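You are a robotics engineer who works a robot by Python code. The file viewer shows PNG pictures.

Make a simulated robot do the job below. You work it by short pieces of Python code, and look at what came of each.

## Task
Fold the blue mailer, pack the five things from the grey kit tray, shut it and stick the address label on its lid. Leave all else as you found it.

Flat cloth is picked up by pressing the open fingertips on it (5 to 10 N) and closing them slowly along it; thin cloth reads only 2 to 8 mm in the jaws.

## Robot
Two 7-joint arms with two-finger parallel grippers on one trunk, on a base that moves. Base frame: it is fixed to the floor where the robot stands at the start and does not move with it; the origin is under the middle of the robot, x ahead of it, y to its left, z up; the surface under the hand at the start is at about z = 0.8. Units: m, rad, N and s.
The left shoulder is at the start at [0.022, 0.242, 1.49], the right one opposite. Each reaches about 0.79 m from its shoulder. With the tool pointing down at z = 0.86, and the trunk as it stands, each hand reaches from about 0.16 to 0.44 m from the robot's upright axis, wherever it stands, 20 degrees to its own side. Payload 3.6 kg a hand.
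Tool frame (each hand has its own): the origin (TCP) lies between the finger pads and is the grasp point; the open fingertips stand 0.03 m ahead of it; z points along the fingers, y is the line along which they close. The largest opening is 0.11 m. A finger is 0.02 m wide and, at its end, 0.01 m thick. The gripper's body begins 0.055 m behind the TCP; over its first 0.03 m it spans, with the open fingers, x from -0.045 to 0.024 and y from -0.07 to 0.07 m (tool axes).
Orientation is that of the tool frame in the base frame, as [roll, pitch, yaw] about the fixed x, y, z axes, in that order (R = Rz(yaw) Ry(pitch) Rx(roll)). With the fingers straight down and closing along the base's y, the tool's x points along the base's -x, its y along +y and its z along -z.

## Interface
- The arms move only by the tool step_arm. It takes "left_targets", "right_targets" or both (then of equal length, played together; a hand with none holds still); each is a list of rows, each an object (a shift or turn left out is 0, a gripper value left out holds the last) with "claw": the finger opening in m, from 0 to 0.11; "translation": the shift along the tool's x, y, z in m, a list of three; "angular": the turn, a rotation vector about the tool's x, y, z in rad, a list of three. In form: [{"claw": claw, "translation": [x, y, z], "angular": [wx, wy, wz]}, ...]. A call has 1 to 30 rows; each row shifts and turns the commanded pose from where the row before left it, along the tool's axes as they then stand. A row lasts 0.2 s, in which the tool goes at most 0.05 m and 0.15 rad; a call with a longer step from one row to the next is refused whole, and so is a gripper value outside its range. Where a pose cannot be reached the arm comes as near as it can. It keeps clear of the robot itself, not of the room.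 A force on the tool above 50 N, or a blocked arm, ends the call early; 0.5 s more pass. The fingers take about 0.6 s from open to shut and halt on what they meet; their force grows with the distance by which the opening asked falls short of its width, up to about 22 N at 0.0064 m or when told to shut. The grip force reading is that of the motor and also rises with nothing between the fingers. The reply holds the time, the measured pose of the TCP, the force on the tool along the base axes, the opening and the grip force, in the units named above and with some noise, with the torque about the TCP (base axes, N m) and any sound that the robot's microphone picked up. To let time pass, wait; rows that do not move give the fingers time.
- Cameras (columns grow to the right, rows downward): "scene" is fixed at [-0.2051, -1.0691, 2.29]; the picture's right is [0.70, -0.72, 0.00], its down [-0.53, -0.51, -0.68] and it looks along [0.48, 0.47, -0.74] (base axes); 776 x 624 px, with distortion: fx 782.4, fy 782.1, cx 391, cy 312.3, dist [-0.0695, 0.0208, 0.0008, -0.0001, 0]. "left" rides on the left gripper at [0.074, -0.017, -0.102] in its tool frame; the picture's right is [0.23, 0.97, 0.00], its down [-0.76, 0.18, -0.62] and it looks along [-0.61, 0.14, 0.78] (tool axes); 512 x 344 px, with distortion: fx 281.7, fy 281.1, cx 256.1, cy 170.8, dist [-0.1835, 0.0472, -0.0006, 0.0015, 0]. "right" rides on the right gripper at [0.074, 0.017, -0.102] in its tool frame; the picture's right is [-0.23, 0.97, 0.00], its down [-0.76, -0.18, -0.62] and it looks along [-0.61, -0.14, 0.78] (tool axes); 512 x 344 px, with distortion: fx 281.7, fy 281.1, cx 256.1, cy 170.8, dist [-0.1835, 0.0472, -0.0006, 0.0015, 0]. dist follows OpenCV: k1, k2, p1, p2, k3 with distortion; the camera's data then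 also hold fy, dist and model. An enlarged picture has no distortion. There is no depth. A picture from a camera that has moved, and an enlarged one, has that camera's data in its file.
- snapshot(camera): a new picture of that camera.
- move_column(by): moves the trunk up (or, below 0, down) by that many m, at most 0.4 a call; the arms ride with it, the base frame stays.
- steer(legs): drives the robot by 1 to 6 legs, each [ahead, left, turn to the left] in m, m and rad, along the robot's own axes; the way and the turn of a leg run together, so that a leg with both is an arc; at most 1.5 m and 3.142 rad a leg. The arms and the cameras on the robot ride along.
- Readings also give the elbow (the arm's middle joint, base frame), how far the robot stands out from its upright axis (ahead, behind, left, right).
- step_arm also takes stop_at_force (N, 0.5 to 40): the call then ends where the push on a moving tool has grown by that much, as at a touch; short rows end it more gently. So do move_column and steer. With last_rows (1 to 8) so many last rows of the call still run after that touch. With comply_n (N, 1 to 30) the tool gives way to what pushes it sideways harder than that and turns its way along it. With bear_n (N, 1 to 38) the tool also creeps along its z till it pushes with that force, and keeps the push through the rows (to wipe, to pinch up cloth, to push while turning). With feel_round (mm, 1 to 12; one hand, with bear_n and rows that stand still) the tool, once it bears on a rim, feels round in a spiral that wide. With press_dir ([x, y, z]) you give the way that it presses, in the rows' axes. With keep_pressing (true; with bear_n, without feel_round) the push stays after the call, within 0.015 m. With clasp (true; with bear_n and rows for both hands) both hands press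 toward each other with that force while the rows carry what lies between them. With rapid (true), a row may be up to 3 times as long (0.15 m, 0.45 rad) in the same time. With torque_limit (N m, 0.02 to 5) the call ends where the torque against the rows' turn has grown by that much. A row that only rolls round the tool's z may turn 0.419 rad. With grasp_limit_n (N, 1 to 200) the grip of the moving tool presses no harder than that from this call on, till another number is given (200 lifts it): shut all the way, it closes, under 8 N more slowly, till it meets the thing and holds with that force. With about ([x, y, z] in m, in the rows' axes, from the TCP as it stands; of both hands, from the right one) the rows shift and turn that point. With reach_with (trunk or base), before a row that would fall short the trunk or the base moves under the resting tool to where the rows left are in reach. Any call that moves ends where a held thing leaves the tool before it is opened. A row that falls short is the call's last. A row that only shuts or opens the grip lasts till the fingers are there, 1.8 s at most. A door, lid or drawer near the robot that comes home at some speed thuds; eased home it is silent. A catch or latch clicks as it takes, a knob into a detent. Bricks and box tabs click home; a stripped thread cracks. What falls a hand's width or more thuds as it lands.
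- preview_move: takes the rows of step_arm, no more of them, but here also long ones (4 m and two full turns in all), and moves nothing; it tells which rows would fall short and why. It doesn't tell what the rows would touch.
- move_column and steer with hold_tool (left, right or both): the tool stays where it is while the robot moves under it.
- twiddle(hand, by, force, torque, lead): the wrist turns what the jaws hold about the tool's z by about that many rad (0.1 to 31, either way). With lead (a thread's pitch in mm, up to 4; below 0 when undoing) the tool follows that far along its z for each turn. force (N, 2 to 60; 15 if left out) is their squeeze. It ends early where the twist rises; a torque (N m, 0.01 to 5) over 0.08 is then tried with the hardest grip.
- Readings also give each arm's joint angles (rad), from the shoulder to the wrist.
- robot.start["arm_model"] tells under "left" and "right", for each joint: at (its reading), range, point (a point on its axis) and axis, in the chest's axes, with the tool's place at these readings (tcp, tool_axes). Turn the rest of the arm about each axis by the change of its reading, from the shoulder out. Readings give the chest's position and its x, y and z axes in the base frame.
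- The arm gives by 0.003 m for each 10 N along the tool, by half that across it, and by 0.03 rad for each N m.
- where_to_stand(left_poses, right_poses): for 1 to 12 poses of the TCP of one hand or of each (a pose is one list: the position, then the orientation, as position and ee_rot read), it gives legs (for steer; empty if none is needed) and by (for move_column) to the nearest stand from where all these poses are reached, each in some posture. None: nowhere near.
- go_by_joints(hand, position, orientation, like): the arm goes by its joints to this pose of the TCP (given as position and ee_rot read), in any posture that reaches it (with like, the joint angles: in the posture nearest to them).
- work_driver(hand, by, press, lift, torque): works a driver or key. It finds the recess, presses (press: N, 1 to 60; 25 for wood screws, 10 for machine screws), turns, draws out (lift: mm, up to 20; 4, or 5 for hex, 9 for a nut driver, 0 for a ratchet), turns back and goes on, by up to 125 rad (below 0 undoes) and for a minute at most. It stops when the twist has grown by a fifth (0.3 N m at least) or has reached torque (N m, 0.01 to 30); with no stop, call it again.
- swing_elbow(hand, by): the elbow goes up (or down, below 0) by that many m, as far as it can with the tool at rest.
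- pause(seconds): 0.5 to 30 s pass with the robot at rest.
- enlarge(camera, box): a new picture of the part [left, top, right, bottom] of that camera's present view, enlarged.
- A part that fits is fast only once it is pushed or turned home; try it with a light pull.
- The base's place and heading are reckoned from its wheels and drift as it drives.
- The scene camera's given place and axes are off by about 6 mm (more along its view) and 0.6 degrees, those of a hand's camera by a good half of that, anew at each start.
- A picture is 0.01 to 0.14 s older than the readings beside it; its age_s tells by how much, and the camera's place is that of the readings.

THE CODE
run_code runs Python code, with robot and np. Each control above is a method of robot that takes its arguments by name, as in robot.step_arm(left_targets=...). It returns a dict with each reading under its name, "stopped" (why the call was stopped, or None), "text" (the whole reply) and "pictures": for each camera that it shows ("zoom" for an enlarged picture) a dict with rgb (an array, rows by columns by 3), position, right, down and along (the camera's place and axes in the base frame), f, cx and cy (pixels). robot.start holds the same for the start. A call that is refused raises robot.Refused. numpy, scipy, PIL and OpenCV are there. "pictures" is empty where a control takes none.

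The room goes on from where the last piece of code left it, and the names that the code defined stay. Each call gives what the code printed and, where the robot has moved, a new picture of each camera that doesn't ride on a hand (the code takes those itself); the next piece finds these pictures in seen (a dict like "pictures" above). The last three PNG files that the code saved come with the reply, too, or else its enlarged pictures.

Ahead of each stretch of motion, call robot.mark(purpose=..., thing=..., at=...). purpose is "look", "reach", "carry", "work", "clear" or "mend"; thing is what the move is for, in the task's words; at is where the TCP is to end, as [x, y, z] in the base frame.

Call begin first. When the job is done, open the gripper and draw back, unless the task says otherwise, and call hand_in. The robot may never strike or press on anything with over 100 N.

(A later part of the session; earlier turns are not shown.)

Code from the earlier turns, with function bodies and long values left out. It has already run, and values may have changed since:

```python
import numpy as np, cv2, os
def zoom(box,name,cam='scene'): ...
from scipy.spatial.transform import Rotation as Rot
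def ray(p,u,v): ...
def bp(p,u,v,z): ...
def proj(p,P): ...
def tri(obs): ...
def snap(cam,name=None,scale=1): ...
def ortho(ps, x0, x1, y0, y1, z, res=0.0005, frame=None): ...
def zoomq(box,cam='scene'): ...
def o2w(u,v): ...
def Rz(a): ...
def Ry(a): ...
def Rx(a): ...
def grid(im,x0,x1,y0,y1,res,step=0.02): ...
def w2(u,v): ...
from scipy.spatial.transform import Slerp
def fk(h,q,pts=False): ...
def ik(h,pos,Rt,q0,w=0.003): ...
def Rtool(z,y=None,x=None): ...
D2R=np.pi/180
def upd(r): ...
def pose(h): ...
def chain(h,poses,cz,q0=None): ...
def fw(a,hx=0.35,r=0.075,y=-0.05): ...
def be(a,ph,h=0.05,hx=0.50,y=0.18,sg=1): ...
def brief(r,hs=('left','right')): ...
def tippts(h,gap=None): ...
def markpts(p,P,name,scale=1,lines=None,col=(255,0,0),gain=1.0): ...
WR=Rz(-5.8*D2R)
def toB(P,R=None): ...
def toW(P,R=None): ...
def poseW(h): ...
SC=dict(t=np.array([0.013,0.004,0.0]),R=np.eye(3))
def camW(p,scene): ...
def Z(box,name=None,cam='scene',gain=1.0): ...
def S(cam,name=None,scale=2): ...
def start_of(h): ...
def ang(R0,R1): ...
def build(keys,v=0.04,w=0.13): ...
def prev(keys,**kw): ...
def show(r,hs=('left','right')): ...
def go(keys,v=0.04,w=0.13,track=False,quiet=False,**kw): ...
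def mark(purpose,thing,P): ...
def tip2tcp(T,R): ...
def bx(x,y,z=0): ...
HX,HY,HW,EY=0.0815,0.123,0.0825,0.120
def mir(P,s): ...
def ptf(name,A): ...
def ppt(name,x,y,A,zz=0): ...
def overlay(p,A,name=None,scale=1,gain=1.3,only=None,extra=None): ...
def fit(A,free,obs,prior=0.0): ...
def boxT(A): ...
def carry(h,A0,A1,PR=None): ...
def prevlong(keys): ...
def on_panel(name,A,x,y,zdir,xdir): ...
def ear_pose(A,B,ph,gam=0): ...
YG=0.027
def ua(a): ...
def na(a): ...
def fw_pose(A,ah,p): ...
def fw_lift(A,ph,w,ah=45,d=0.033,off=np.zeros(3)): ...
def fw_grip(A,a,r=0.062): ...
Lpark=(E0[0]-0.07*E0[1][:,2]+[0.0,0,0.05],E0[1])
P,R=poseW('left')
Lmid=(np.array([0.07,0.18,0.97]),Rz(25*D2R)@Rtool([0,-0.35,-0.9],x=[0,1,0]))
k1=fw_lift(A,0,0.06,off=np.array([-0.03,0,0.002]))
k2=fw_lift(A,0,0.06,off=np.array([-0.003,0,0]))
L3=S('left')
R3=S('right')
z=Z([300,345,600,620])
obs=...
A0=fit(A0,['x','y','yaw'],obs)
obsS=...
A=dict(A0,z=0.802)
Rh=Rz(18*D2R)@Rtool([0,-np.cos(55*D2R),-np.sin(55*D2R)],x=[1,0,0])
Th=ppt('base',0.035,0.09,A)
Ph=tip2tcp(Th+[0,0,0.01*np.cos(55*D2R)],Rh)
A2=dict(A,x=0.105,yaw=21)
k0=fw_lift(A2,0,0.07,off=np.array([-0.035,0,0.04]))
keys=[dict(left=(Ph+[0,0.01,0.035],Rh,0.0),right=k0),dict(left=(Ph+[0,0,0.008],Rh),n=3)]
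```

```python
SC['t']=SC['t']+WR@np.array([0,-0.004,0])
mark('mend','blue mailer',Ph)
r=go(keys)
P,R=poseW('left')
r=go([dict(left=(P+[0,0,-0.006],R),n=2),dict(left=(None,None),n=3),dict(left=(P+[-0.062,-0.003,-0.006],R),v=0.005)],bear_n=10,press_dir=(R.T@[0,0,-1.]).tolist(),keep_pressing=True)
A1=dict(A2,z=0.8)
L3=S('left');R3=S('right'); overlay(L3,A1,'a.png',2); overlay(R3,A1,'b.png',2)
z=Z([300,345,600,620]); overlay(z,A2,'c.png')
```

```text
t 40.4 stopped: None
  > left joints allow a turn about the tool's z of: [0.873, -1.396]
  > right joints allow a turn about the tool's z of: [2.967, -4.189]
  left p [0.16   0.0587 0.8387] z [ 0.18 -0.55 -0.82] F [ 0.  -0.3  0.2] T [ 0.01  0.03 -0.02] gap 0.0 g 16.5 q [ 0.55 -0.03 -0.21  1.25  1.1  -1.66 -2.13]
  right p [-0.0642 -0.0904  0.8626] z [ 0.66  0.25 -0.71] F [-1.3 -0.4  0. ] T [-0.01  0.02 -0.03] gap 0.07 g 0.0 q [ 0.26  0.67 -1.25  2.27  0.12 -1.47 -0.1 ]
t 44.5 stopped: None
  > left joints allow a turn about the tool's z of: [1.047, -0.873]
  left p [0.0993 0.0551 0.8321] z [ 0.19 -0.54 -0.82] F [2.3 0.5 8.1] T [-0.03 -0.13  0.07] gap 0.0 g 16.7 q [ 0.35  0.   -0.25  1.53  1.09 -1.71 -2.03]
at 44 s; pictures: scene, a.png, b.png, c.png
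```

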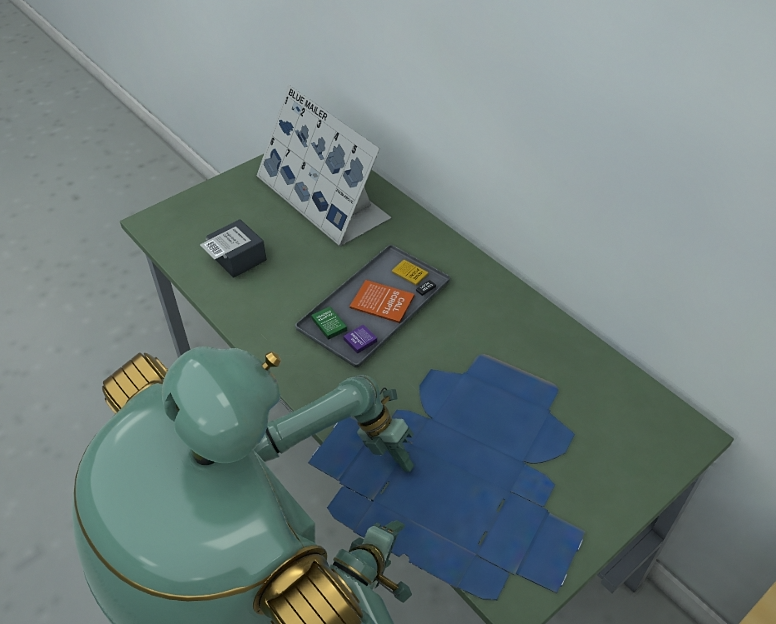

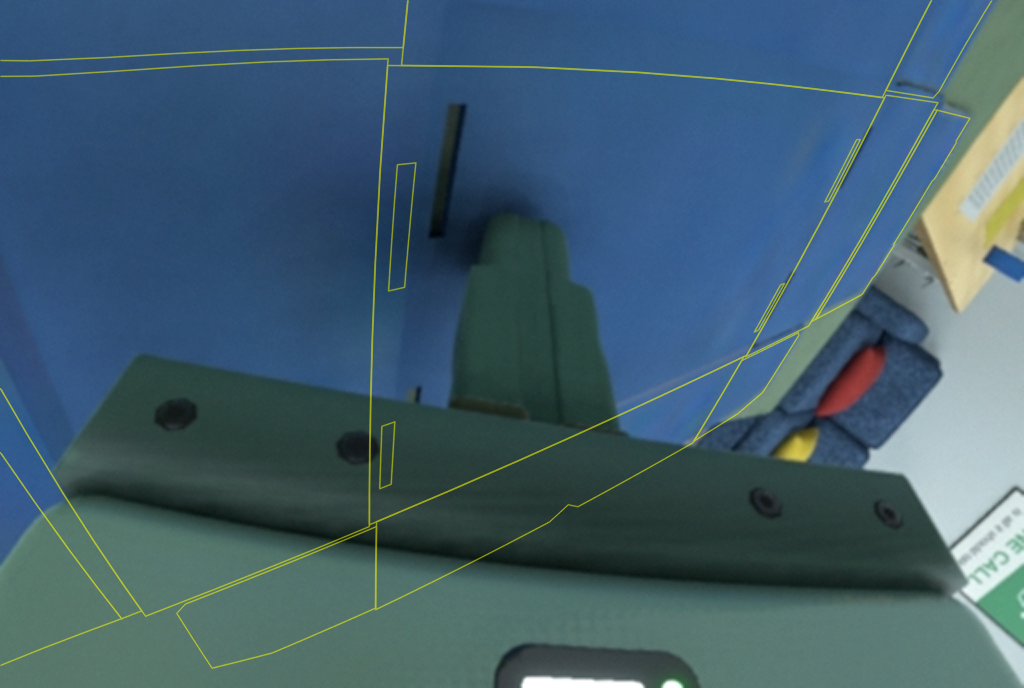

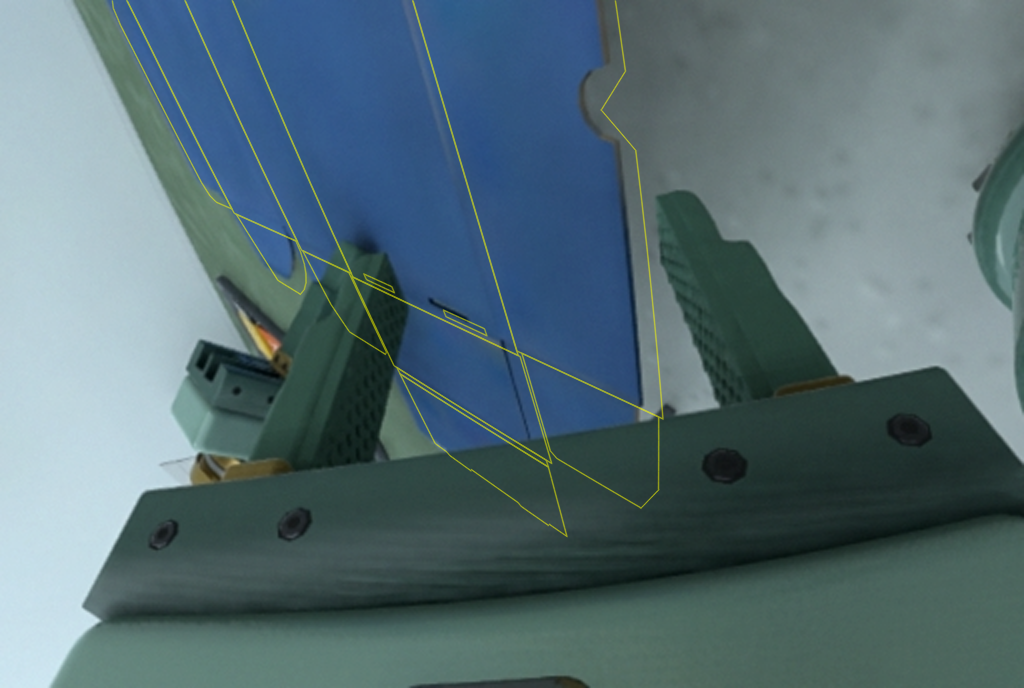

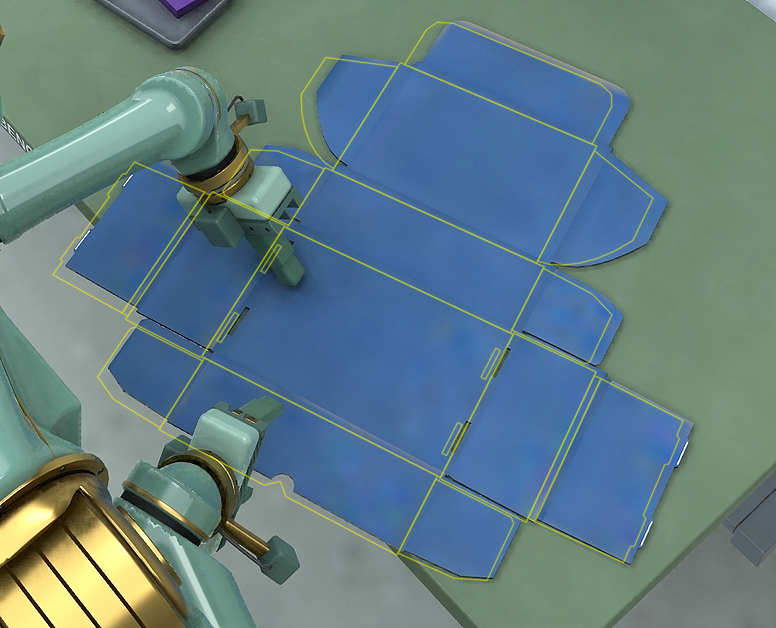

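```python
obs=[(L3,2,447,170,'base',0.043,0.1168),(R3,2,606,67,'F',-0.164,-0.011),(R3,2,617,141,'F',-0.164,0.011),(R3,2,502,340,'base',-HX,0.121)]
Ah=fit(dict(A2,z=0.8),['x','y','yaw'],obs)
obsS=[(z,1,239,320,'base',-0.043,0.1168),(z,1,461,437,'base',-0.043,-0.1168),(z,1,501,362,'base',0.043,-0.1168),(z,1,694,424,'iR',0.0755,-0.2935),(z,1,66,264,'iL',-0.0755,0.2935),(z,1,667,204,'dR',0.2905,-0.185)]
A=fit(dict(A2,z=0.802),['x','y','yaw'],obsS)
A=dict(A,x=(A['x']+Ah['x'])/2,y=(A['y']+Ah['y'])/2)
print('edge',ppt('F',-0.164,YG,A))
k1=fw_lift(A,0,0.07,off=np.array([-0.03,0,0.004])); k2=fw_lift(A,0,0.07,off=np.array([-0.004,0,0]))
keys=[dict(right=k1,n=3),dict(right=k2,n=2)]+[dict(right=fw_lift(A,ph,0.07,d=d)) for ph,d in ((3,.033),(8,.033),(14,.033),(20,.034),(26,.036),(32,.04),(38,.044),(42,.047),(45,.05))]+[dict(right=(None,None),n=4)]
mark('work','blue mailer front wall',keys[-2]['right'][0])
r=go(keys)
A['F']=45
L3=S('left');R3=S('right'); overlay(R3,dict(A,z=0.8),'b.png',2)
z=Z([300,345,600,620]); overlay(z,A,'c.png')
```

```text
{'x': 0.1139, 'y': -0.0584, 'yaw': 18.3193} res mm [-0.4  2.5  0.   0.1 -0.7  1.1 -2.2 -1.6]
{'x': 0.1154, 'y': -0.0569, 'yaw': 19.4514} res mm [ 0.1  0.5 -0.5  0.1  0.   1.  -1.2  0.5  0.4  0.1  1.2 -2.2]
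edge [-0.049  -0.0868  0.802 ]
t 48.2 stopped: None
  > right joints allow a turn about the tool's z of: [2.269, -4.189]
  right p [ 0.0078 -0.0657  0.8704] z [ 0.66  0.24 -0.71] F [-3.9 -1.7 -1.8] T [0.   0.   0.04] gap 0.0708 g 1.8 q [ 0.43  0.53 -1.18  2.11  0.3  -1.47 -0.17]
at 48 s; pictures: scene, b.png, c.png
```

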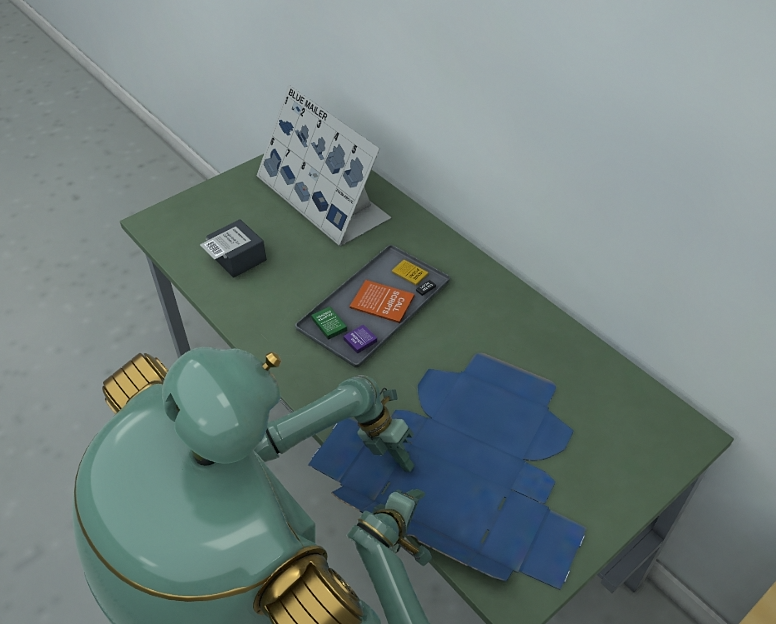

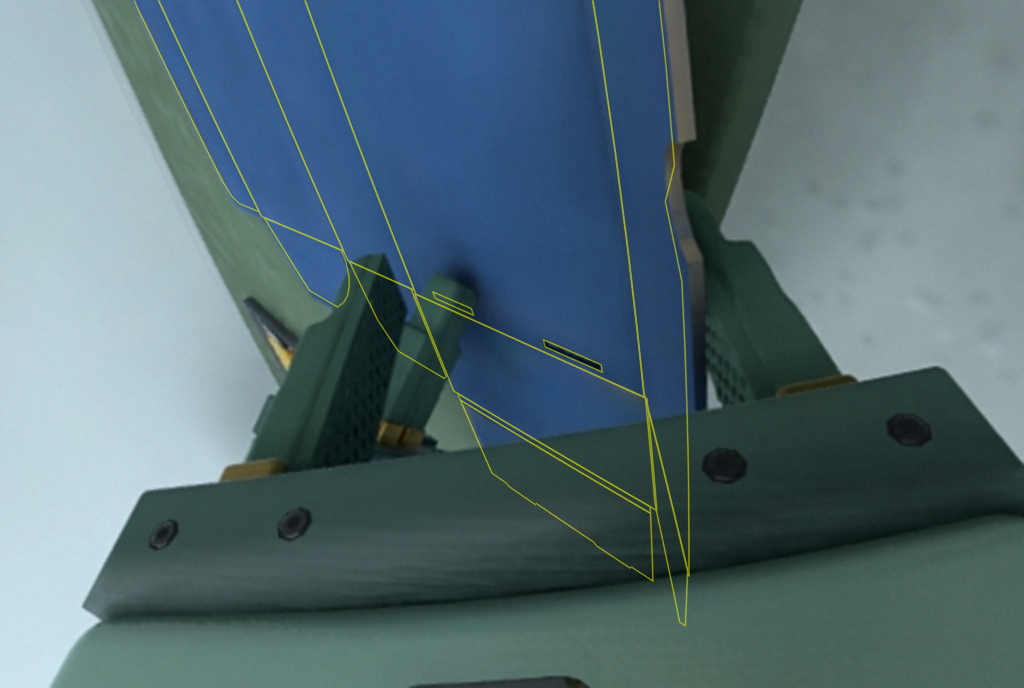

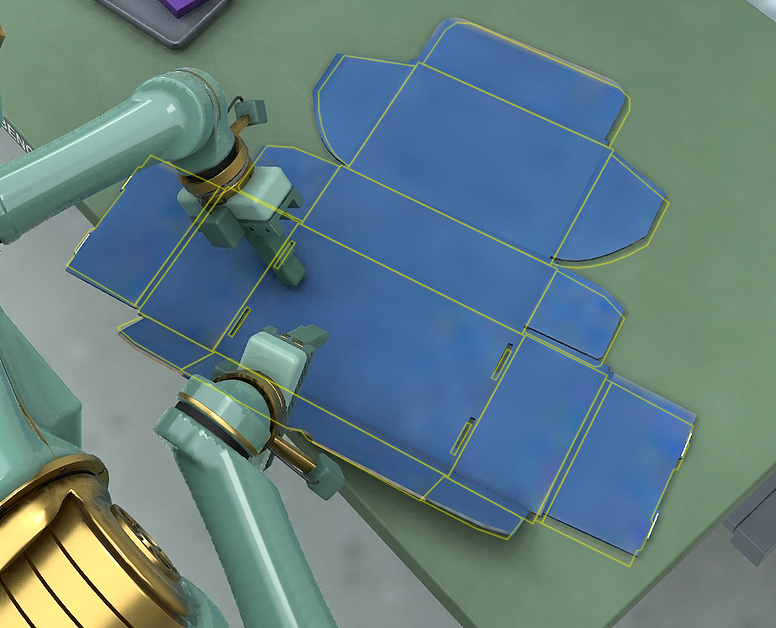

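```python
def fw_push(A,a,w,r=0.066): return fw_pose(A,a,r*ua(a)+(w/2-0.001)*na(a))+(w,)
def hingeM(h,r,pt,axis):
    P,R=poseW(h); F=np.array(r[h+'_wrist_force'])@WR; T=np.array(r[h+'_torque'])@WR
    return float((T+np.cross(P-pt,F))@axis)
hp=ppt('base',-HX,0,A); ha=boxT(A)[0][:,1]
print('M45',hingeM('right',r,hp,ha))
keys=[dict(right=fw_push(A,a,w)) for a,w in ((52,.06),(59,.05),(66,.04),(73,.03),(80,.024),(87,.02),(94,.02),(101,.02),(108,.02),(114,.02),(118,.02),(120,.02))]+[dict(right=(None,None),n=3)]
rr=prev(keys)
if 'every row is in reach' in rr['text']:
    mark('work','blue mailer front wall',keys[-2]['right'][0])
    r=go(keys); print('M120',hingeM('right',r,hp,ha))
    R4=S('right'); overlay(R4,dict(A,F=120,z=0.8),'a.png',2)
    r=go([dict(right=fw_push(A,a,0.02)) for a in (114,107,100,94,90)]+[dict(right=(None,None),n=4)]); print('M90',hingeM('right',r,hp,ha))
    A['F']=90
    R3=S('right'); overlay(R3,dict(A,z=0.8),'b.png',2)
    z=Z([300,345,600,620]); overlay(z,A,'c.png')
```

```text
M45 -0.3330084645240319
rows 15 | every row is in reach
t 51.3 stopped: None
  > right joints allow a turn about the tool's z of: [3.316, -2.793]
  right p [ 0.0693 -0.0449  0.8543] z [-0.47 -0.16 -0.87] F [-0.7 -1.3  0.8] T [ 0.   -0.02  0.05] gap 0.0202 g 0.9 q [ 1.01 -0.13 -0.99  0.72  1.85 -2.5  -0.2 ]
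M120 -0.10929475413431985
t 53.2 stopped: None
  > right joints allow a turn about the tool's z of: [3.316, -2.967]
  right p [ 0.0378 -0.0572  0.8655] z [ 0. -0. -1.] F [-1.2 -0.5 -0.3] T [ 0.01 -0.02  0.  ] gap 0.02 g 1.0 q [ 0.71  0.21 -0.98  1.65  1.47 -2.29 -0.07]
M90 -0.09908207347301597
at 53 s; pictures: scene, a.png, b.png, c.png
```

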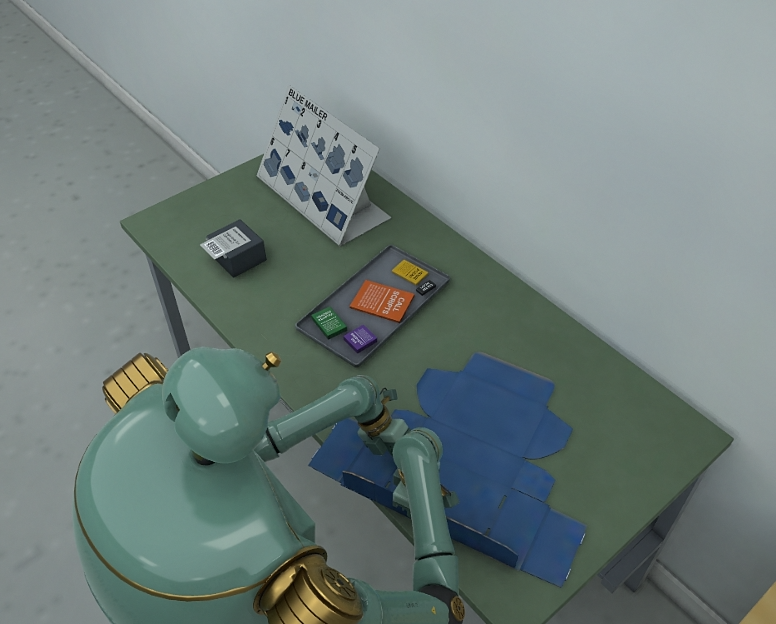

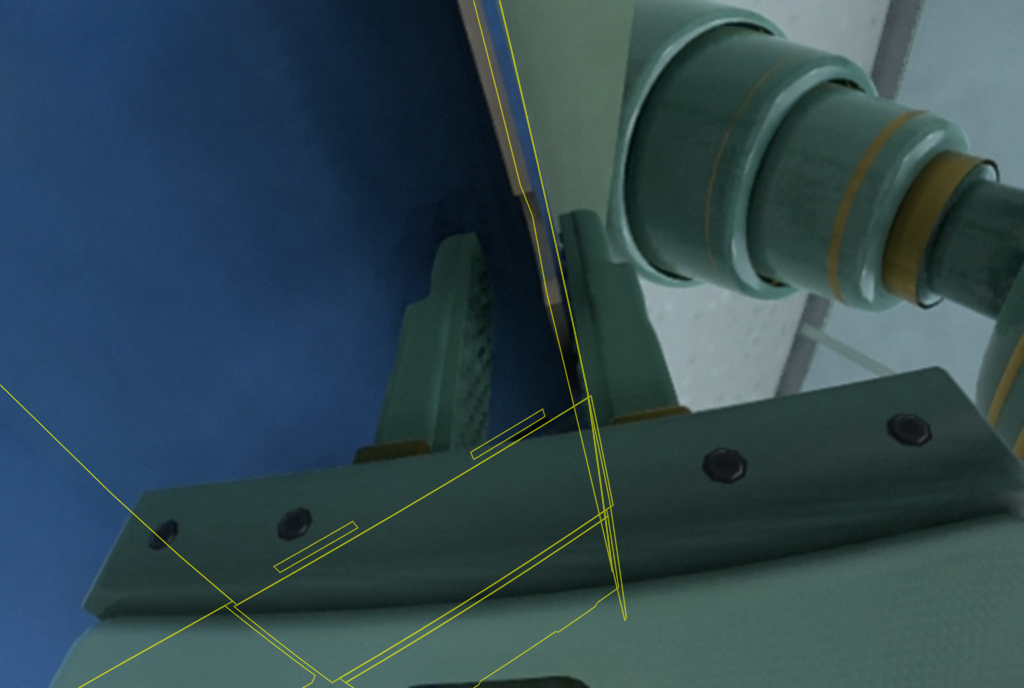

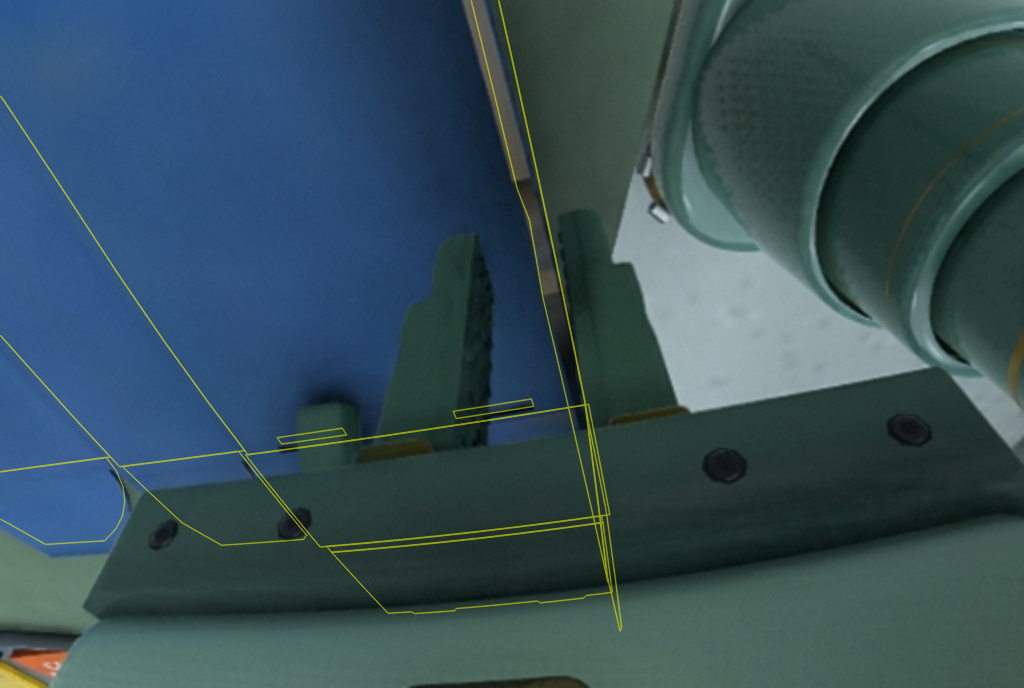

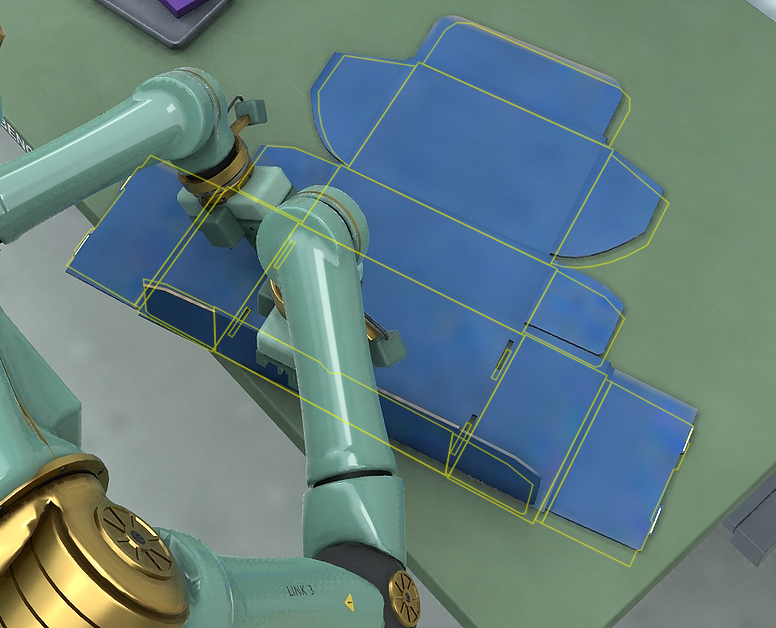

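```python
r=go([dict(right=(None,None,0.10),n=4),dict(right=(None,None),n=4)]); print('M',hingeM('right',r,hp,ha))
A.update(yaw=20.3,x=0.116,y=-0.057)
R3=S('right'); overlay(R3,dict(A,z=0.8),'b.png',2)
z=Z([320,440,600,620]); overlay(z,A,'c.png')
```

```text
t 55.8 stopped: None
  > right joints allow a turn about the tool's z of: [3.316, -2.967]
  right p [ 0.0379 -0.057   0.8655] z [ 0. -0. -1.] F [-0.  -0.5  0.1] T [0.07 0.03 0.01] gap 0.1003 g 0.1 q [ 0.71  0.21 -0.98  1.65  1.47 -2.29 -0.07]
M -0.011682788688648655
at 56 s; pictures: scene, b.png, c.png
```

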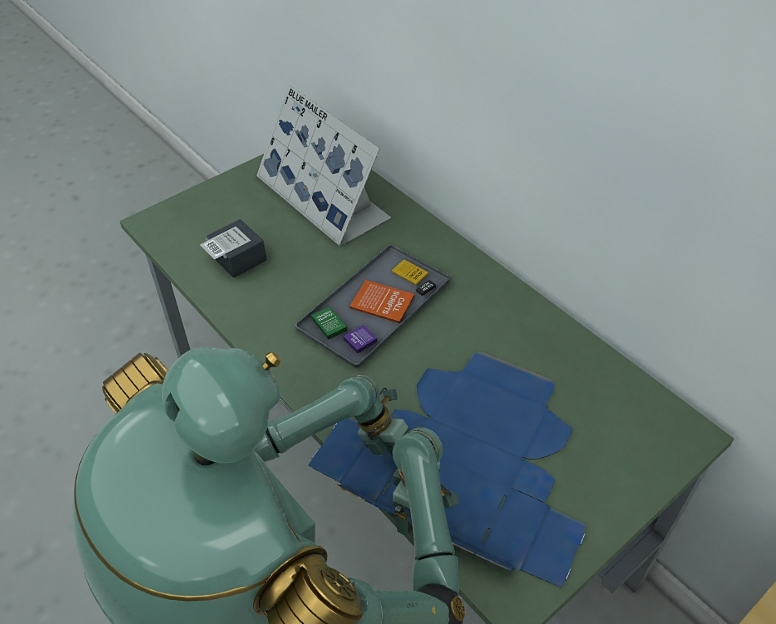

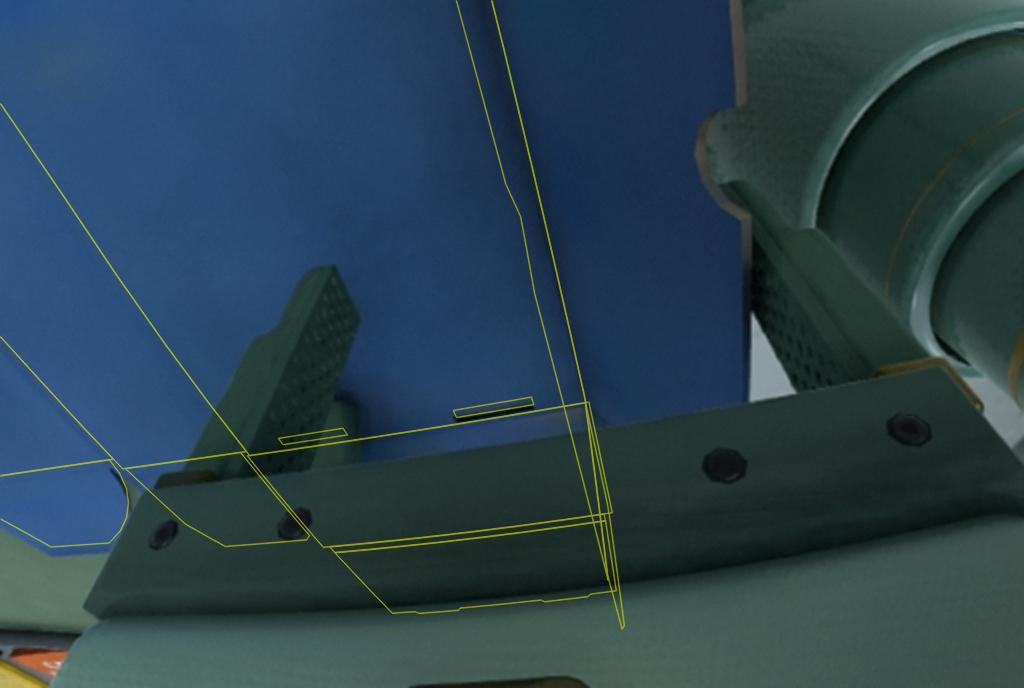

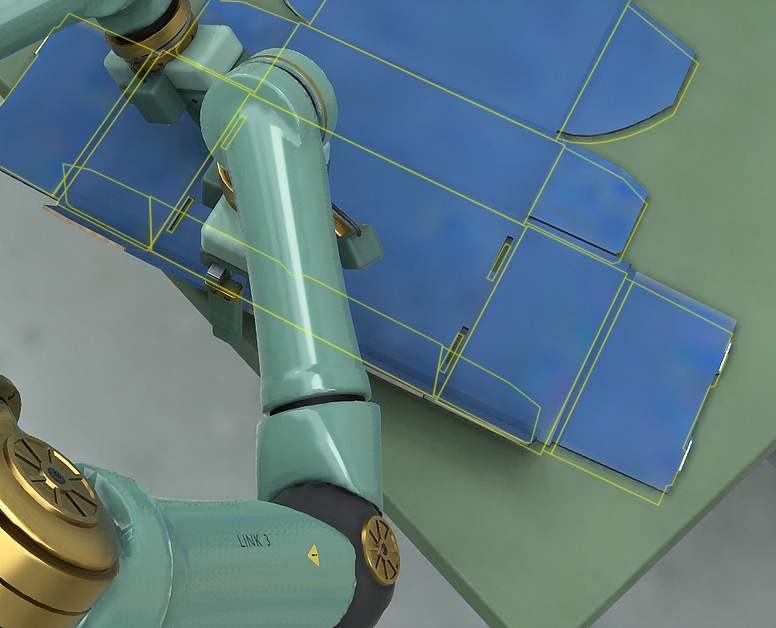

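```python
obs=[(R3,2,736,105,'F',-0.164,-0.011),(R3,2,742,217,'F',-0.164,0.011),(R3,2,492,415,'base',-0.043,0.1168)]
B=fit(dict(A,z=0.8,F=60),['x','y','F'],obs)
zz=Z([320,70,420,210],'a.png','right',gain=1.8)
P,R=poseW('right'); Rb,tb=boxT(A); print('outer pad in box',Rb.T@(P+R@np.array([0,0.05,0])-tb))
zs=Z([325,470,385,520],'b.png',gain=1.3)
overlay(z,dict(A,F=B['F']),'c.png')
```

```text
{'x': 0.1174, 'y': -0.0558, 'F': 57.5555} res mm [ 0.8  1.3  0.2  0.7 -1.1 -2.6]
outer pad in box [-0.1233  0.0276  0.0634]
at 56 s; pictures: a.png, b.png, c.png
```

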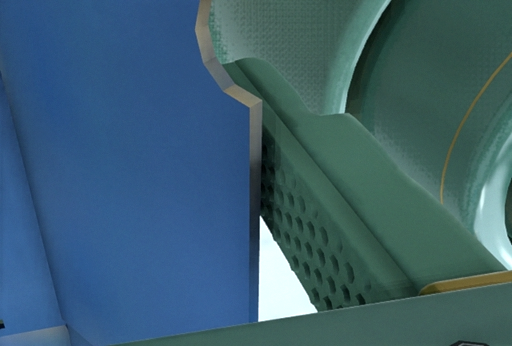

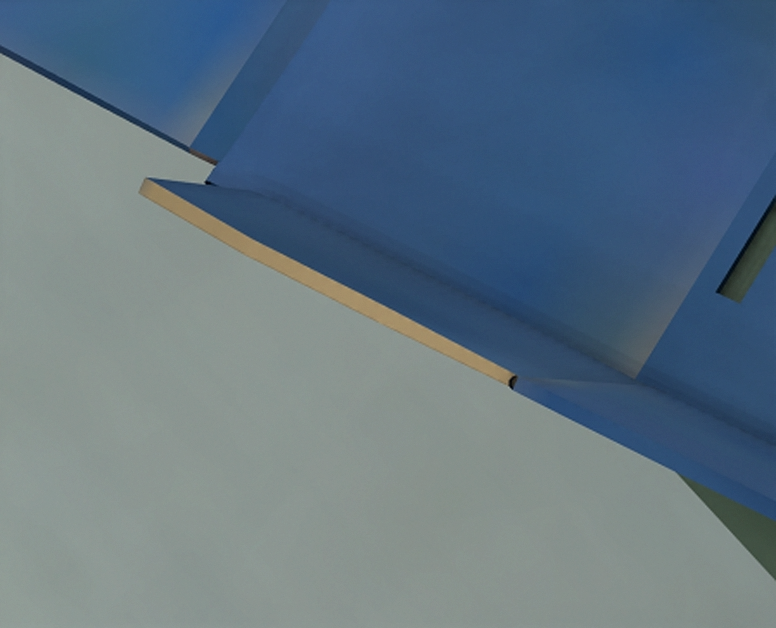

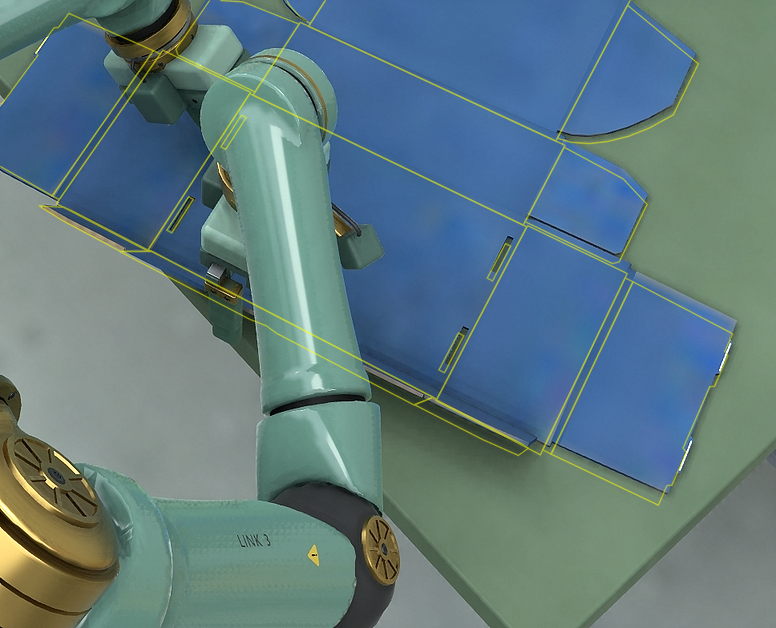

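```python
A.update(x=0.1168,y=-0.0565,yaw=20.3)
def fw_tip(A,a,w,r=0.062):
    if a<=90: tip=np.array([-HW*np.cos(a*D2R)-0.002,0,min(r,0.034+(a-58)/32*0.028)+0.001])
    else: tip=r*ua(a)-0.002*na(a)+[0,0,0.001]
    return fw_pose(A,90,tip+[w/2,0,0.03])+(w,)
keys=[dict(right=fw_tip(A,a,w)) for a,w in ((66,.085),(78,.07),(90,.055),(104,.05),(118,.05),(132,.05),(145,.05),(155,.05),(162,.05),(166,.05),(168,.05))]+[dict(right=(None,None),n=5)]
rr=prev(keys)
if 'every row is in reach' in rr['text']:
    mark('work','blue mailer front wall',keys[-2]['right'][0])
    hp=ppt('base',-HX,0,A); ha=boxT(A)[0][:,1]
    r=go(keys); print('M168',hingeM('right',r,hp,ha))
    R4=S('right'); overlay(R4,dict(A,F=168,z=0.8),'a.png',2)
    r=go([dict(right=fw_tip(A,a,w)) for a,w in ((162,.05),(150,.05),(135,.05),(120,.05),(105,.05),(90,.055),(80,.06),(72,.06),(68,.06))]+[dict(right=(None,None),n=4)]); print('M',hingeM('right',r,hp,ha))
    R3=S('right'); overlay(R3,dict(A,F=90,z=0.8),'b.png',2)
    z=Z([320,440,600,620]); overlay(z,dict(A,F=90),'c.png')
```

```text
rows 16 | every row is in reach
t 59.1 stopped: None
  > right joints allow a turn about the tool's z of: [3.316, -2.618]
  right p [ 0.1109 -0.0282  0.8531] z [-0.01  0.   -1.  ] F [-2.3  0.4 11.6] T [-0.13  0.38 -0.03] gap 0.0507 g 1.3 q [ 0.86  0.03 -0.95  1.2   1.33 -2.06 -0.39]
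M168 -0.7011894987542735
t 61.8 stopped: None
  > right joints allow a turn about the tool's z of: [3.142, -2.967]
  right p [ 0.0273 -0.0594  0.8676] z [ 0.01  0.   -1.  ] F [-0.3  1.2 -0.1] T [-0.03 -0.   -0.01] gap 0.0599 g 0.0 q [ 0.69  0.23 -0.98  1.7   1.47 -2.3  -0.05]
M 0.014177481446664628
at 62 s; pictures: scene, a.png, b.png, c.png
```

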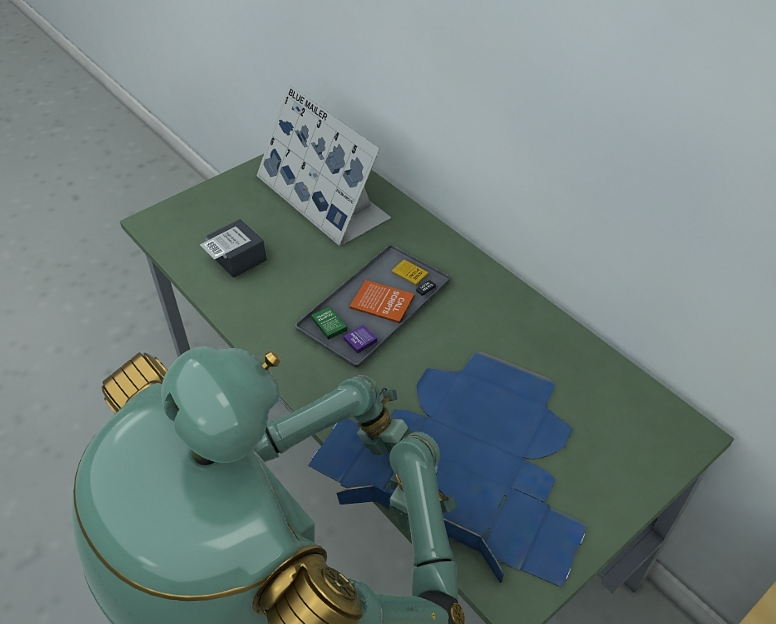

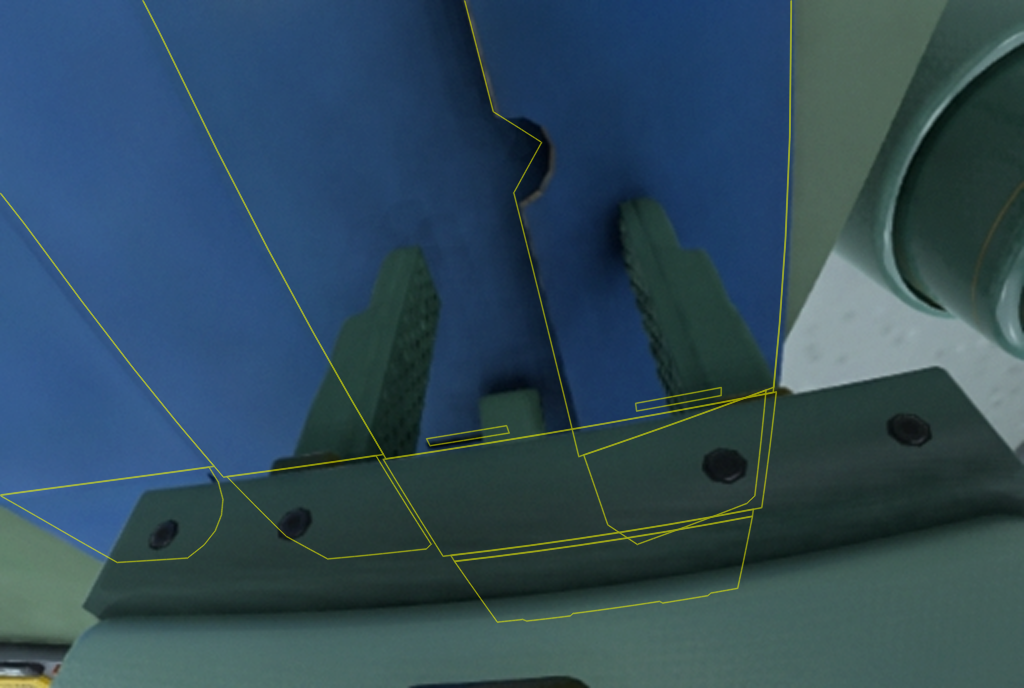

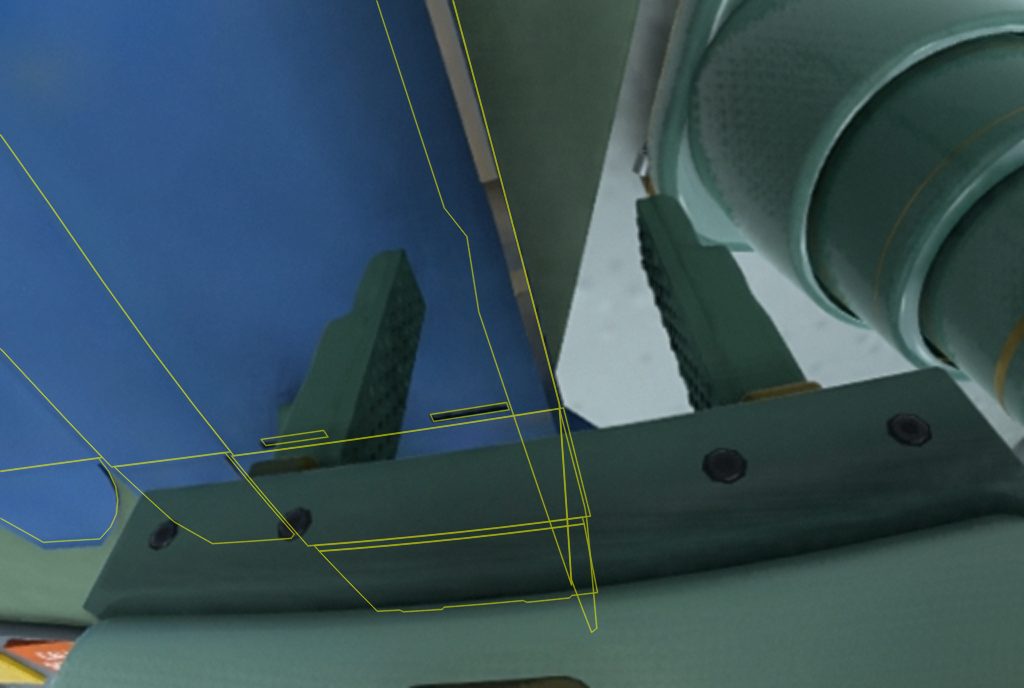

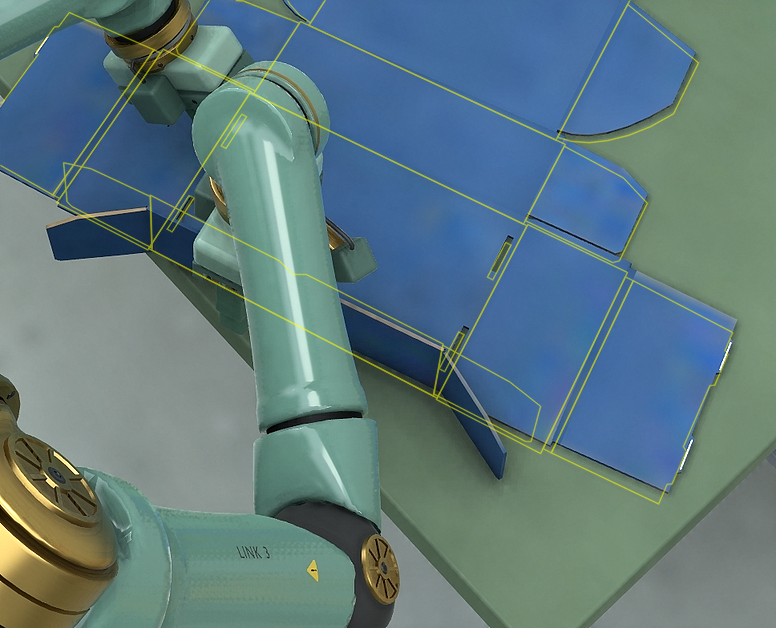

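```python
obs=[(z,1,47,227,'eFL',-0.1465,0.197),(z,1,149,208,'eFL',-0.162,0.12),(z,1,506,453,'eFR',-0.1465,-0.197),(z,1,442,349,'eFR',-0.162,-0.12),(z,1,499,254,'base',0.043,-0.1168),(z,1,736,319,'iR',0.0755,-0.2935),(z,1,180,213,'base',-0.043,0.1168),(R3,2,491,181,'F',-0.164,-0.011)]
A=fit(dict(A,F=85,eFL=-35,eFR=-35),['x','y','yaw','F','eFL','eFR'],obs)
def rolled(A,rho,piv=-0.27,**kw):
    a=dict(A,**kw); a['roll']=rho
    d=Rz(a['yaw']*D2R)@(np.array([0,piv,0])-Rx(rho*D2R)@np.array([0,piv,0]))
    a['x']+=d[0];a['y']+=d[1];a['z']+=d[2]; return a
Af=dict(A,x=0.075,y=-0.075,yaw=15,F=90,z=0.802)
Ar=rolled(Af,11)
def earL(A,e,gam=0,x=0.133,y=0.183,rel=0):
    a=dict(A,eBL=e); g=gam*D2R
    P,R=on_panel('eBL',a,x,y,[-np.sin(g),-np.cos(g),0],[1,0,0]); return P,R
def ear_tip(A,e,w,r=0.058,x=0.128):
    R,t=boxT(A); a=e*D2R
    tip=np.array([x,EY+r*np.cos(a)+0.002*np.sin(a),r*np.sin(a)-0.002*np.cos(a)])
    return R@(tip+[0,-w/2,0.03])+t, R@Rtool([0,0,-1],x=[1,0,0]), w
P,R=poseW('left'); E0=earL(Ar,8)
Lpre=(E0[0]-0.065*E0[1][:,2]+[0,0,0.0],E0[1],0.05)
keys=[dict(left=(P+[0,0.0,0.02],R),right=fw_grip(A,90,0.06)),dict(left=(P+[0.01,0.12,0.12],R)),dict(left=Lpre,right=fw_grip(Af,90,0.06)),dict(right=fw_grip(Ar,90,0.06)),dict(left=E0),dict(left=earL(Af,55),right=fw_grip(Af,90,0.06)),dict(left=earL(Af,90)),dict(left=ear_tip(Af,90,0.03)),dict(left=ear_tip(Af,130,0.04)),dict(left=ear_tip(Af,170,0.04))]
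print(E0[0],Lpre[0]); prevlong(keys)
```

```text
{'x': 0.1198, 'y': -0.0557, 'yaw': 21.8265, 'F': 82.8947, 'eFL': -32.4741, 'eFR': -31.7921} res mm [-1.4  0.1 -2.1  0.4 -0.5 -0.8  1.   1.6  1.7 -0.2 -0.8  0.3  1.3  0.8 -2.1  1. ]
[0.1588 0.1263 0.896 ] [0.1429 0.1856 0.9171]
rows 10 | every row is in reach
at 62 s; pictures: scene
```

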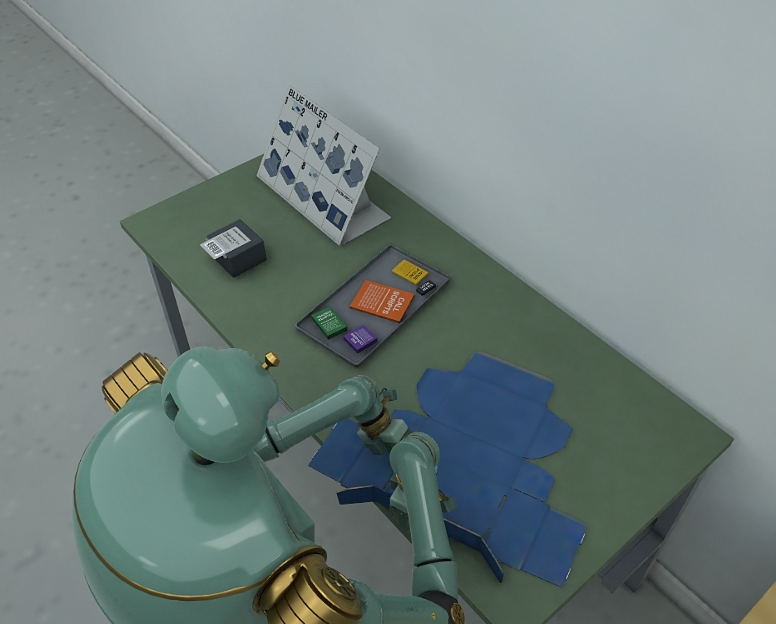

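```python
A.update(x=0.118,y=-0.056,yaw=21.0)
g0=fw_grip(A,90,0.058)
mark('reach','blue mailer front wall',g0[0])
P,R=poseW('left')
r=go([dict(right=g0+(0.03,),n=2),dict(left=(P+[0,0.0,0.012],R),right=(None,None,0.0),n=2),dict(left=(P+[0.01,0.035,0.05],R),right=(None,None,0.0),n=2)])
E0=earL(Ar,8,gam=10,x=0.138)
Lpre=(E0[0]-0.06*E0[1][:,2]+[0.012,0,0.0],E0[1],0.055)
A['F']=90
GR=poseW('right')
def rgrip(A1): return carry('right',A,A1,GR)
Am=dict(Af,x=0.095,y=-0.066,yaw=18)
keys=[dict(left=(P+[0.035,0.10,0.10],Slerp([0,1],Rot.from_matrix([R,E0[1]]))(0.5).as_matrix()),right=rgrip(dict(Am,z=0.803)),n=4),dict(left=Lpre,right=rgrip(rolled(Af,2)),n=4),dict(right=rgrip(Ar),n=6),dict(right=(None,None),n=2)]
rr=prev(keys)
if 'every row is in reach' in rr['text']:
    mark('carry','blue mailer',rgrip(Ar)[0])
    r=go(keys)
    L3=S('left'); overlay(L3,dict(Ar,z=Ar['z']-0.002),'a.png',2)
    z=Z([290,340,590,620]); overlay(z,Ar,'c.png')
```

```text
t 63.4 stopped: None
  > left joints allow a turn about the tool's z of: [1.222, -1.396]
  > right joints allow a turn about the tool's z of: [3.316, -2.793]
  left p [0.1088 0.0885 0.8773] z [ 0.18 -0.54 -0.82] F [0.4 0.3 0.4] T [-0.01  0.01  0.01] gap 0.0 g 16.7 q [ 0.39  0.06 -0.2   1.64  1.25 -1.92 -1.89]
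  right p [ 0.0328 -0.0622  0.8583] z [ 0.01 -0.   -1.  ] F [0.1 0.4 0.8] T [0.06 0.02 0.05] gap 0.0026 g 21.5 q [ 0.69  0.23 -0.98  1.66  1.44 -2.27 -0.11]
rows 16 | every row is in reach
t 66.7 stopped: None
  > left joints allow a turn about the tool's z of: [0.524, -5.934]
  > right joints allow a turn about the tool's z of: [2.967, -3.142]
  left p [0.171  0.1853 0.9152] z [ 0.07 -0.95 -0.32] F [ 0.9 -1.  -0.3] T [0.01 0.02 0.  ] gap 0.055 g 0.0 q [ 0.7   0.2   0.12  0.9   2.03 -2.08 -2.46]
  right p [-0.005  -0.0876  0.9146] z [-0.05  0.18 -0.98] F [ 0.7  0.4 -1. ] T [-0.16 -0.06 -0.02] gap 0.0026 g 21.5 q [ 0.64  0.4  -0.86  1.98  1.71 -2.32  0.11]
at 67 s; pictures: scene, a.png, c.png
```

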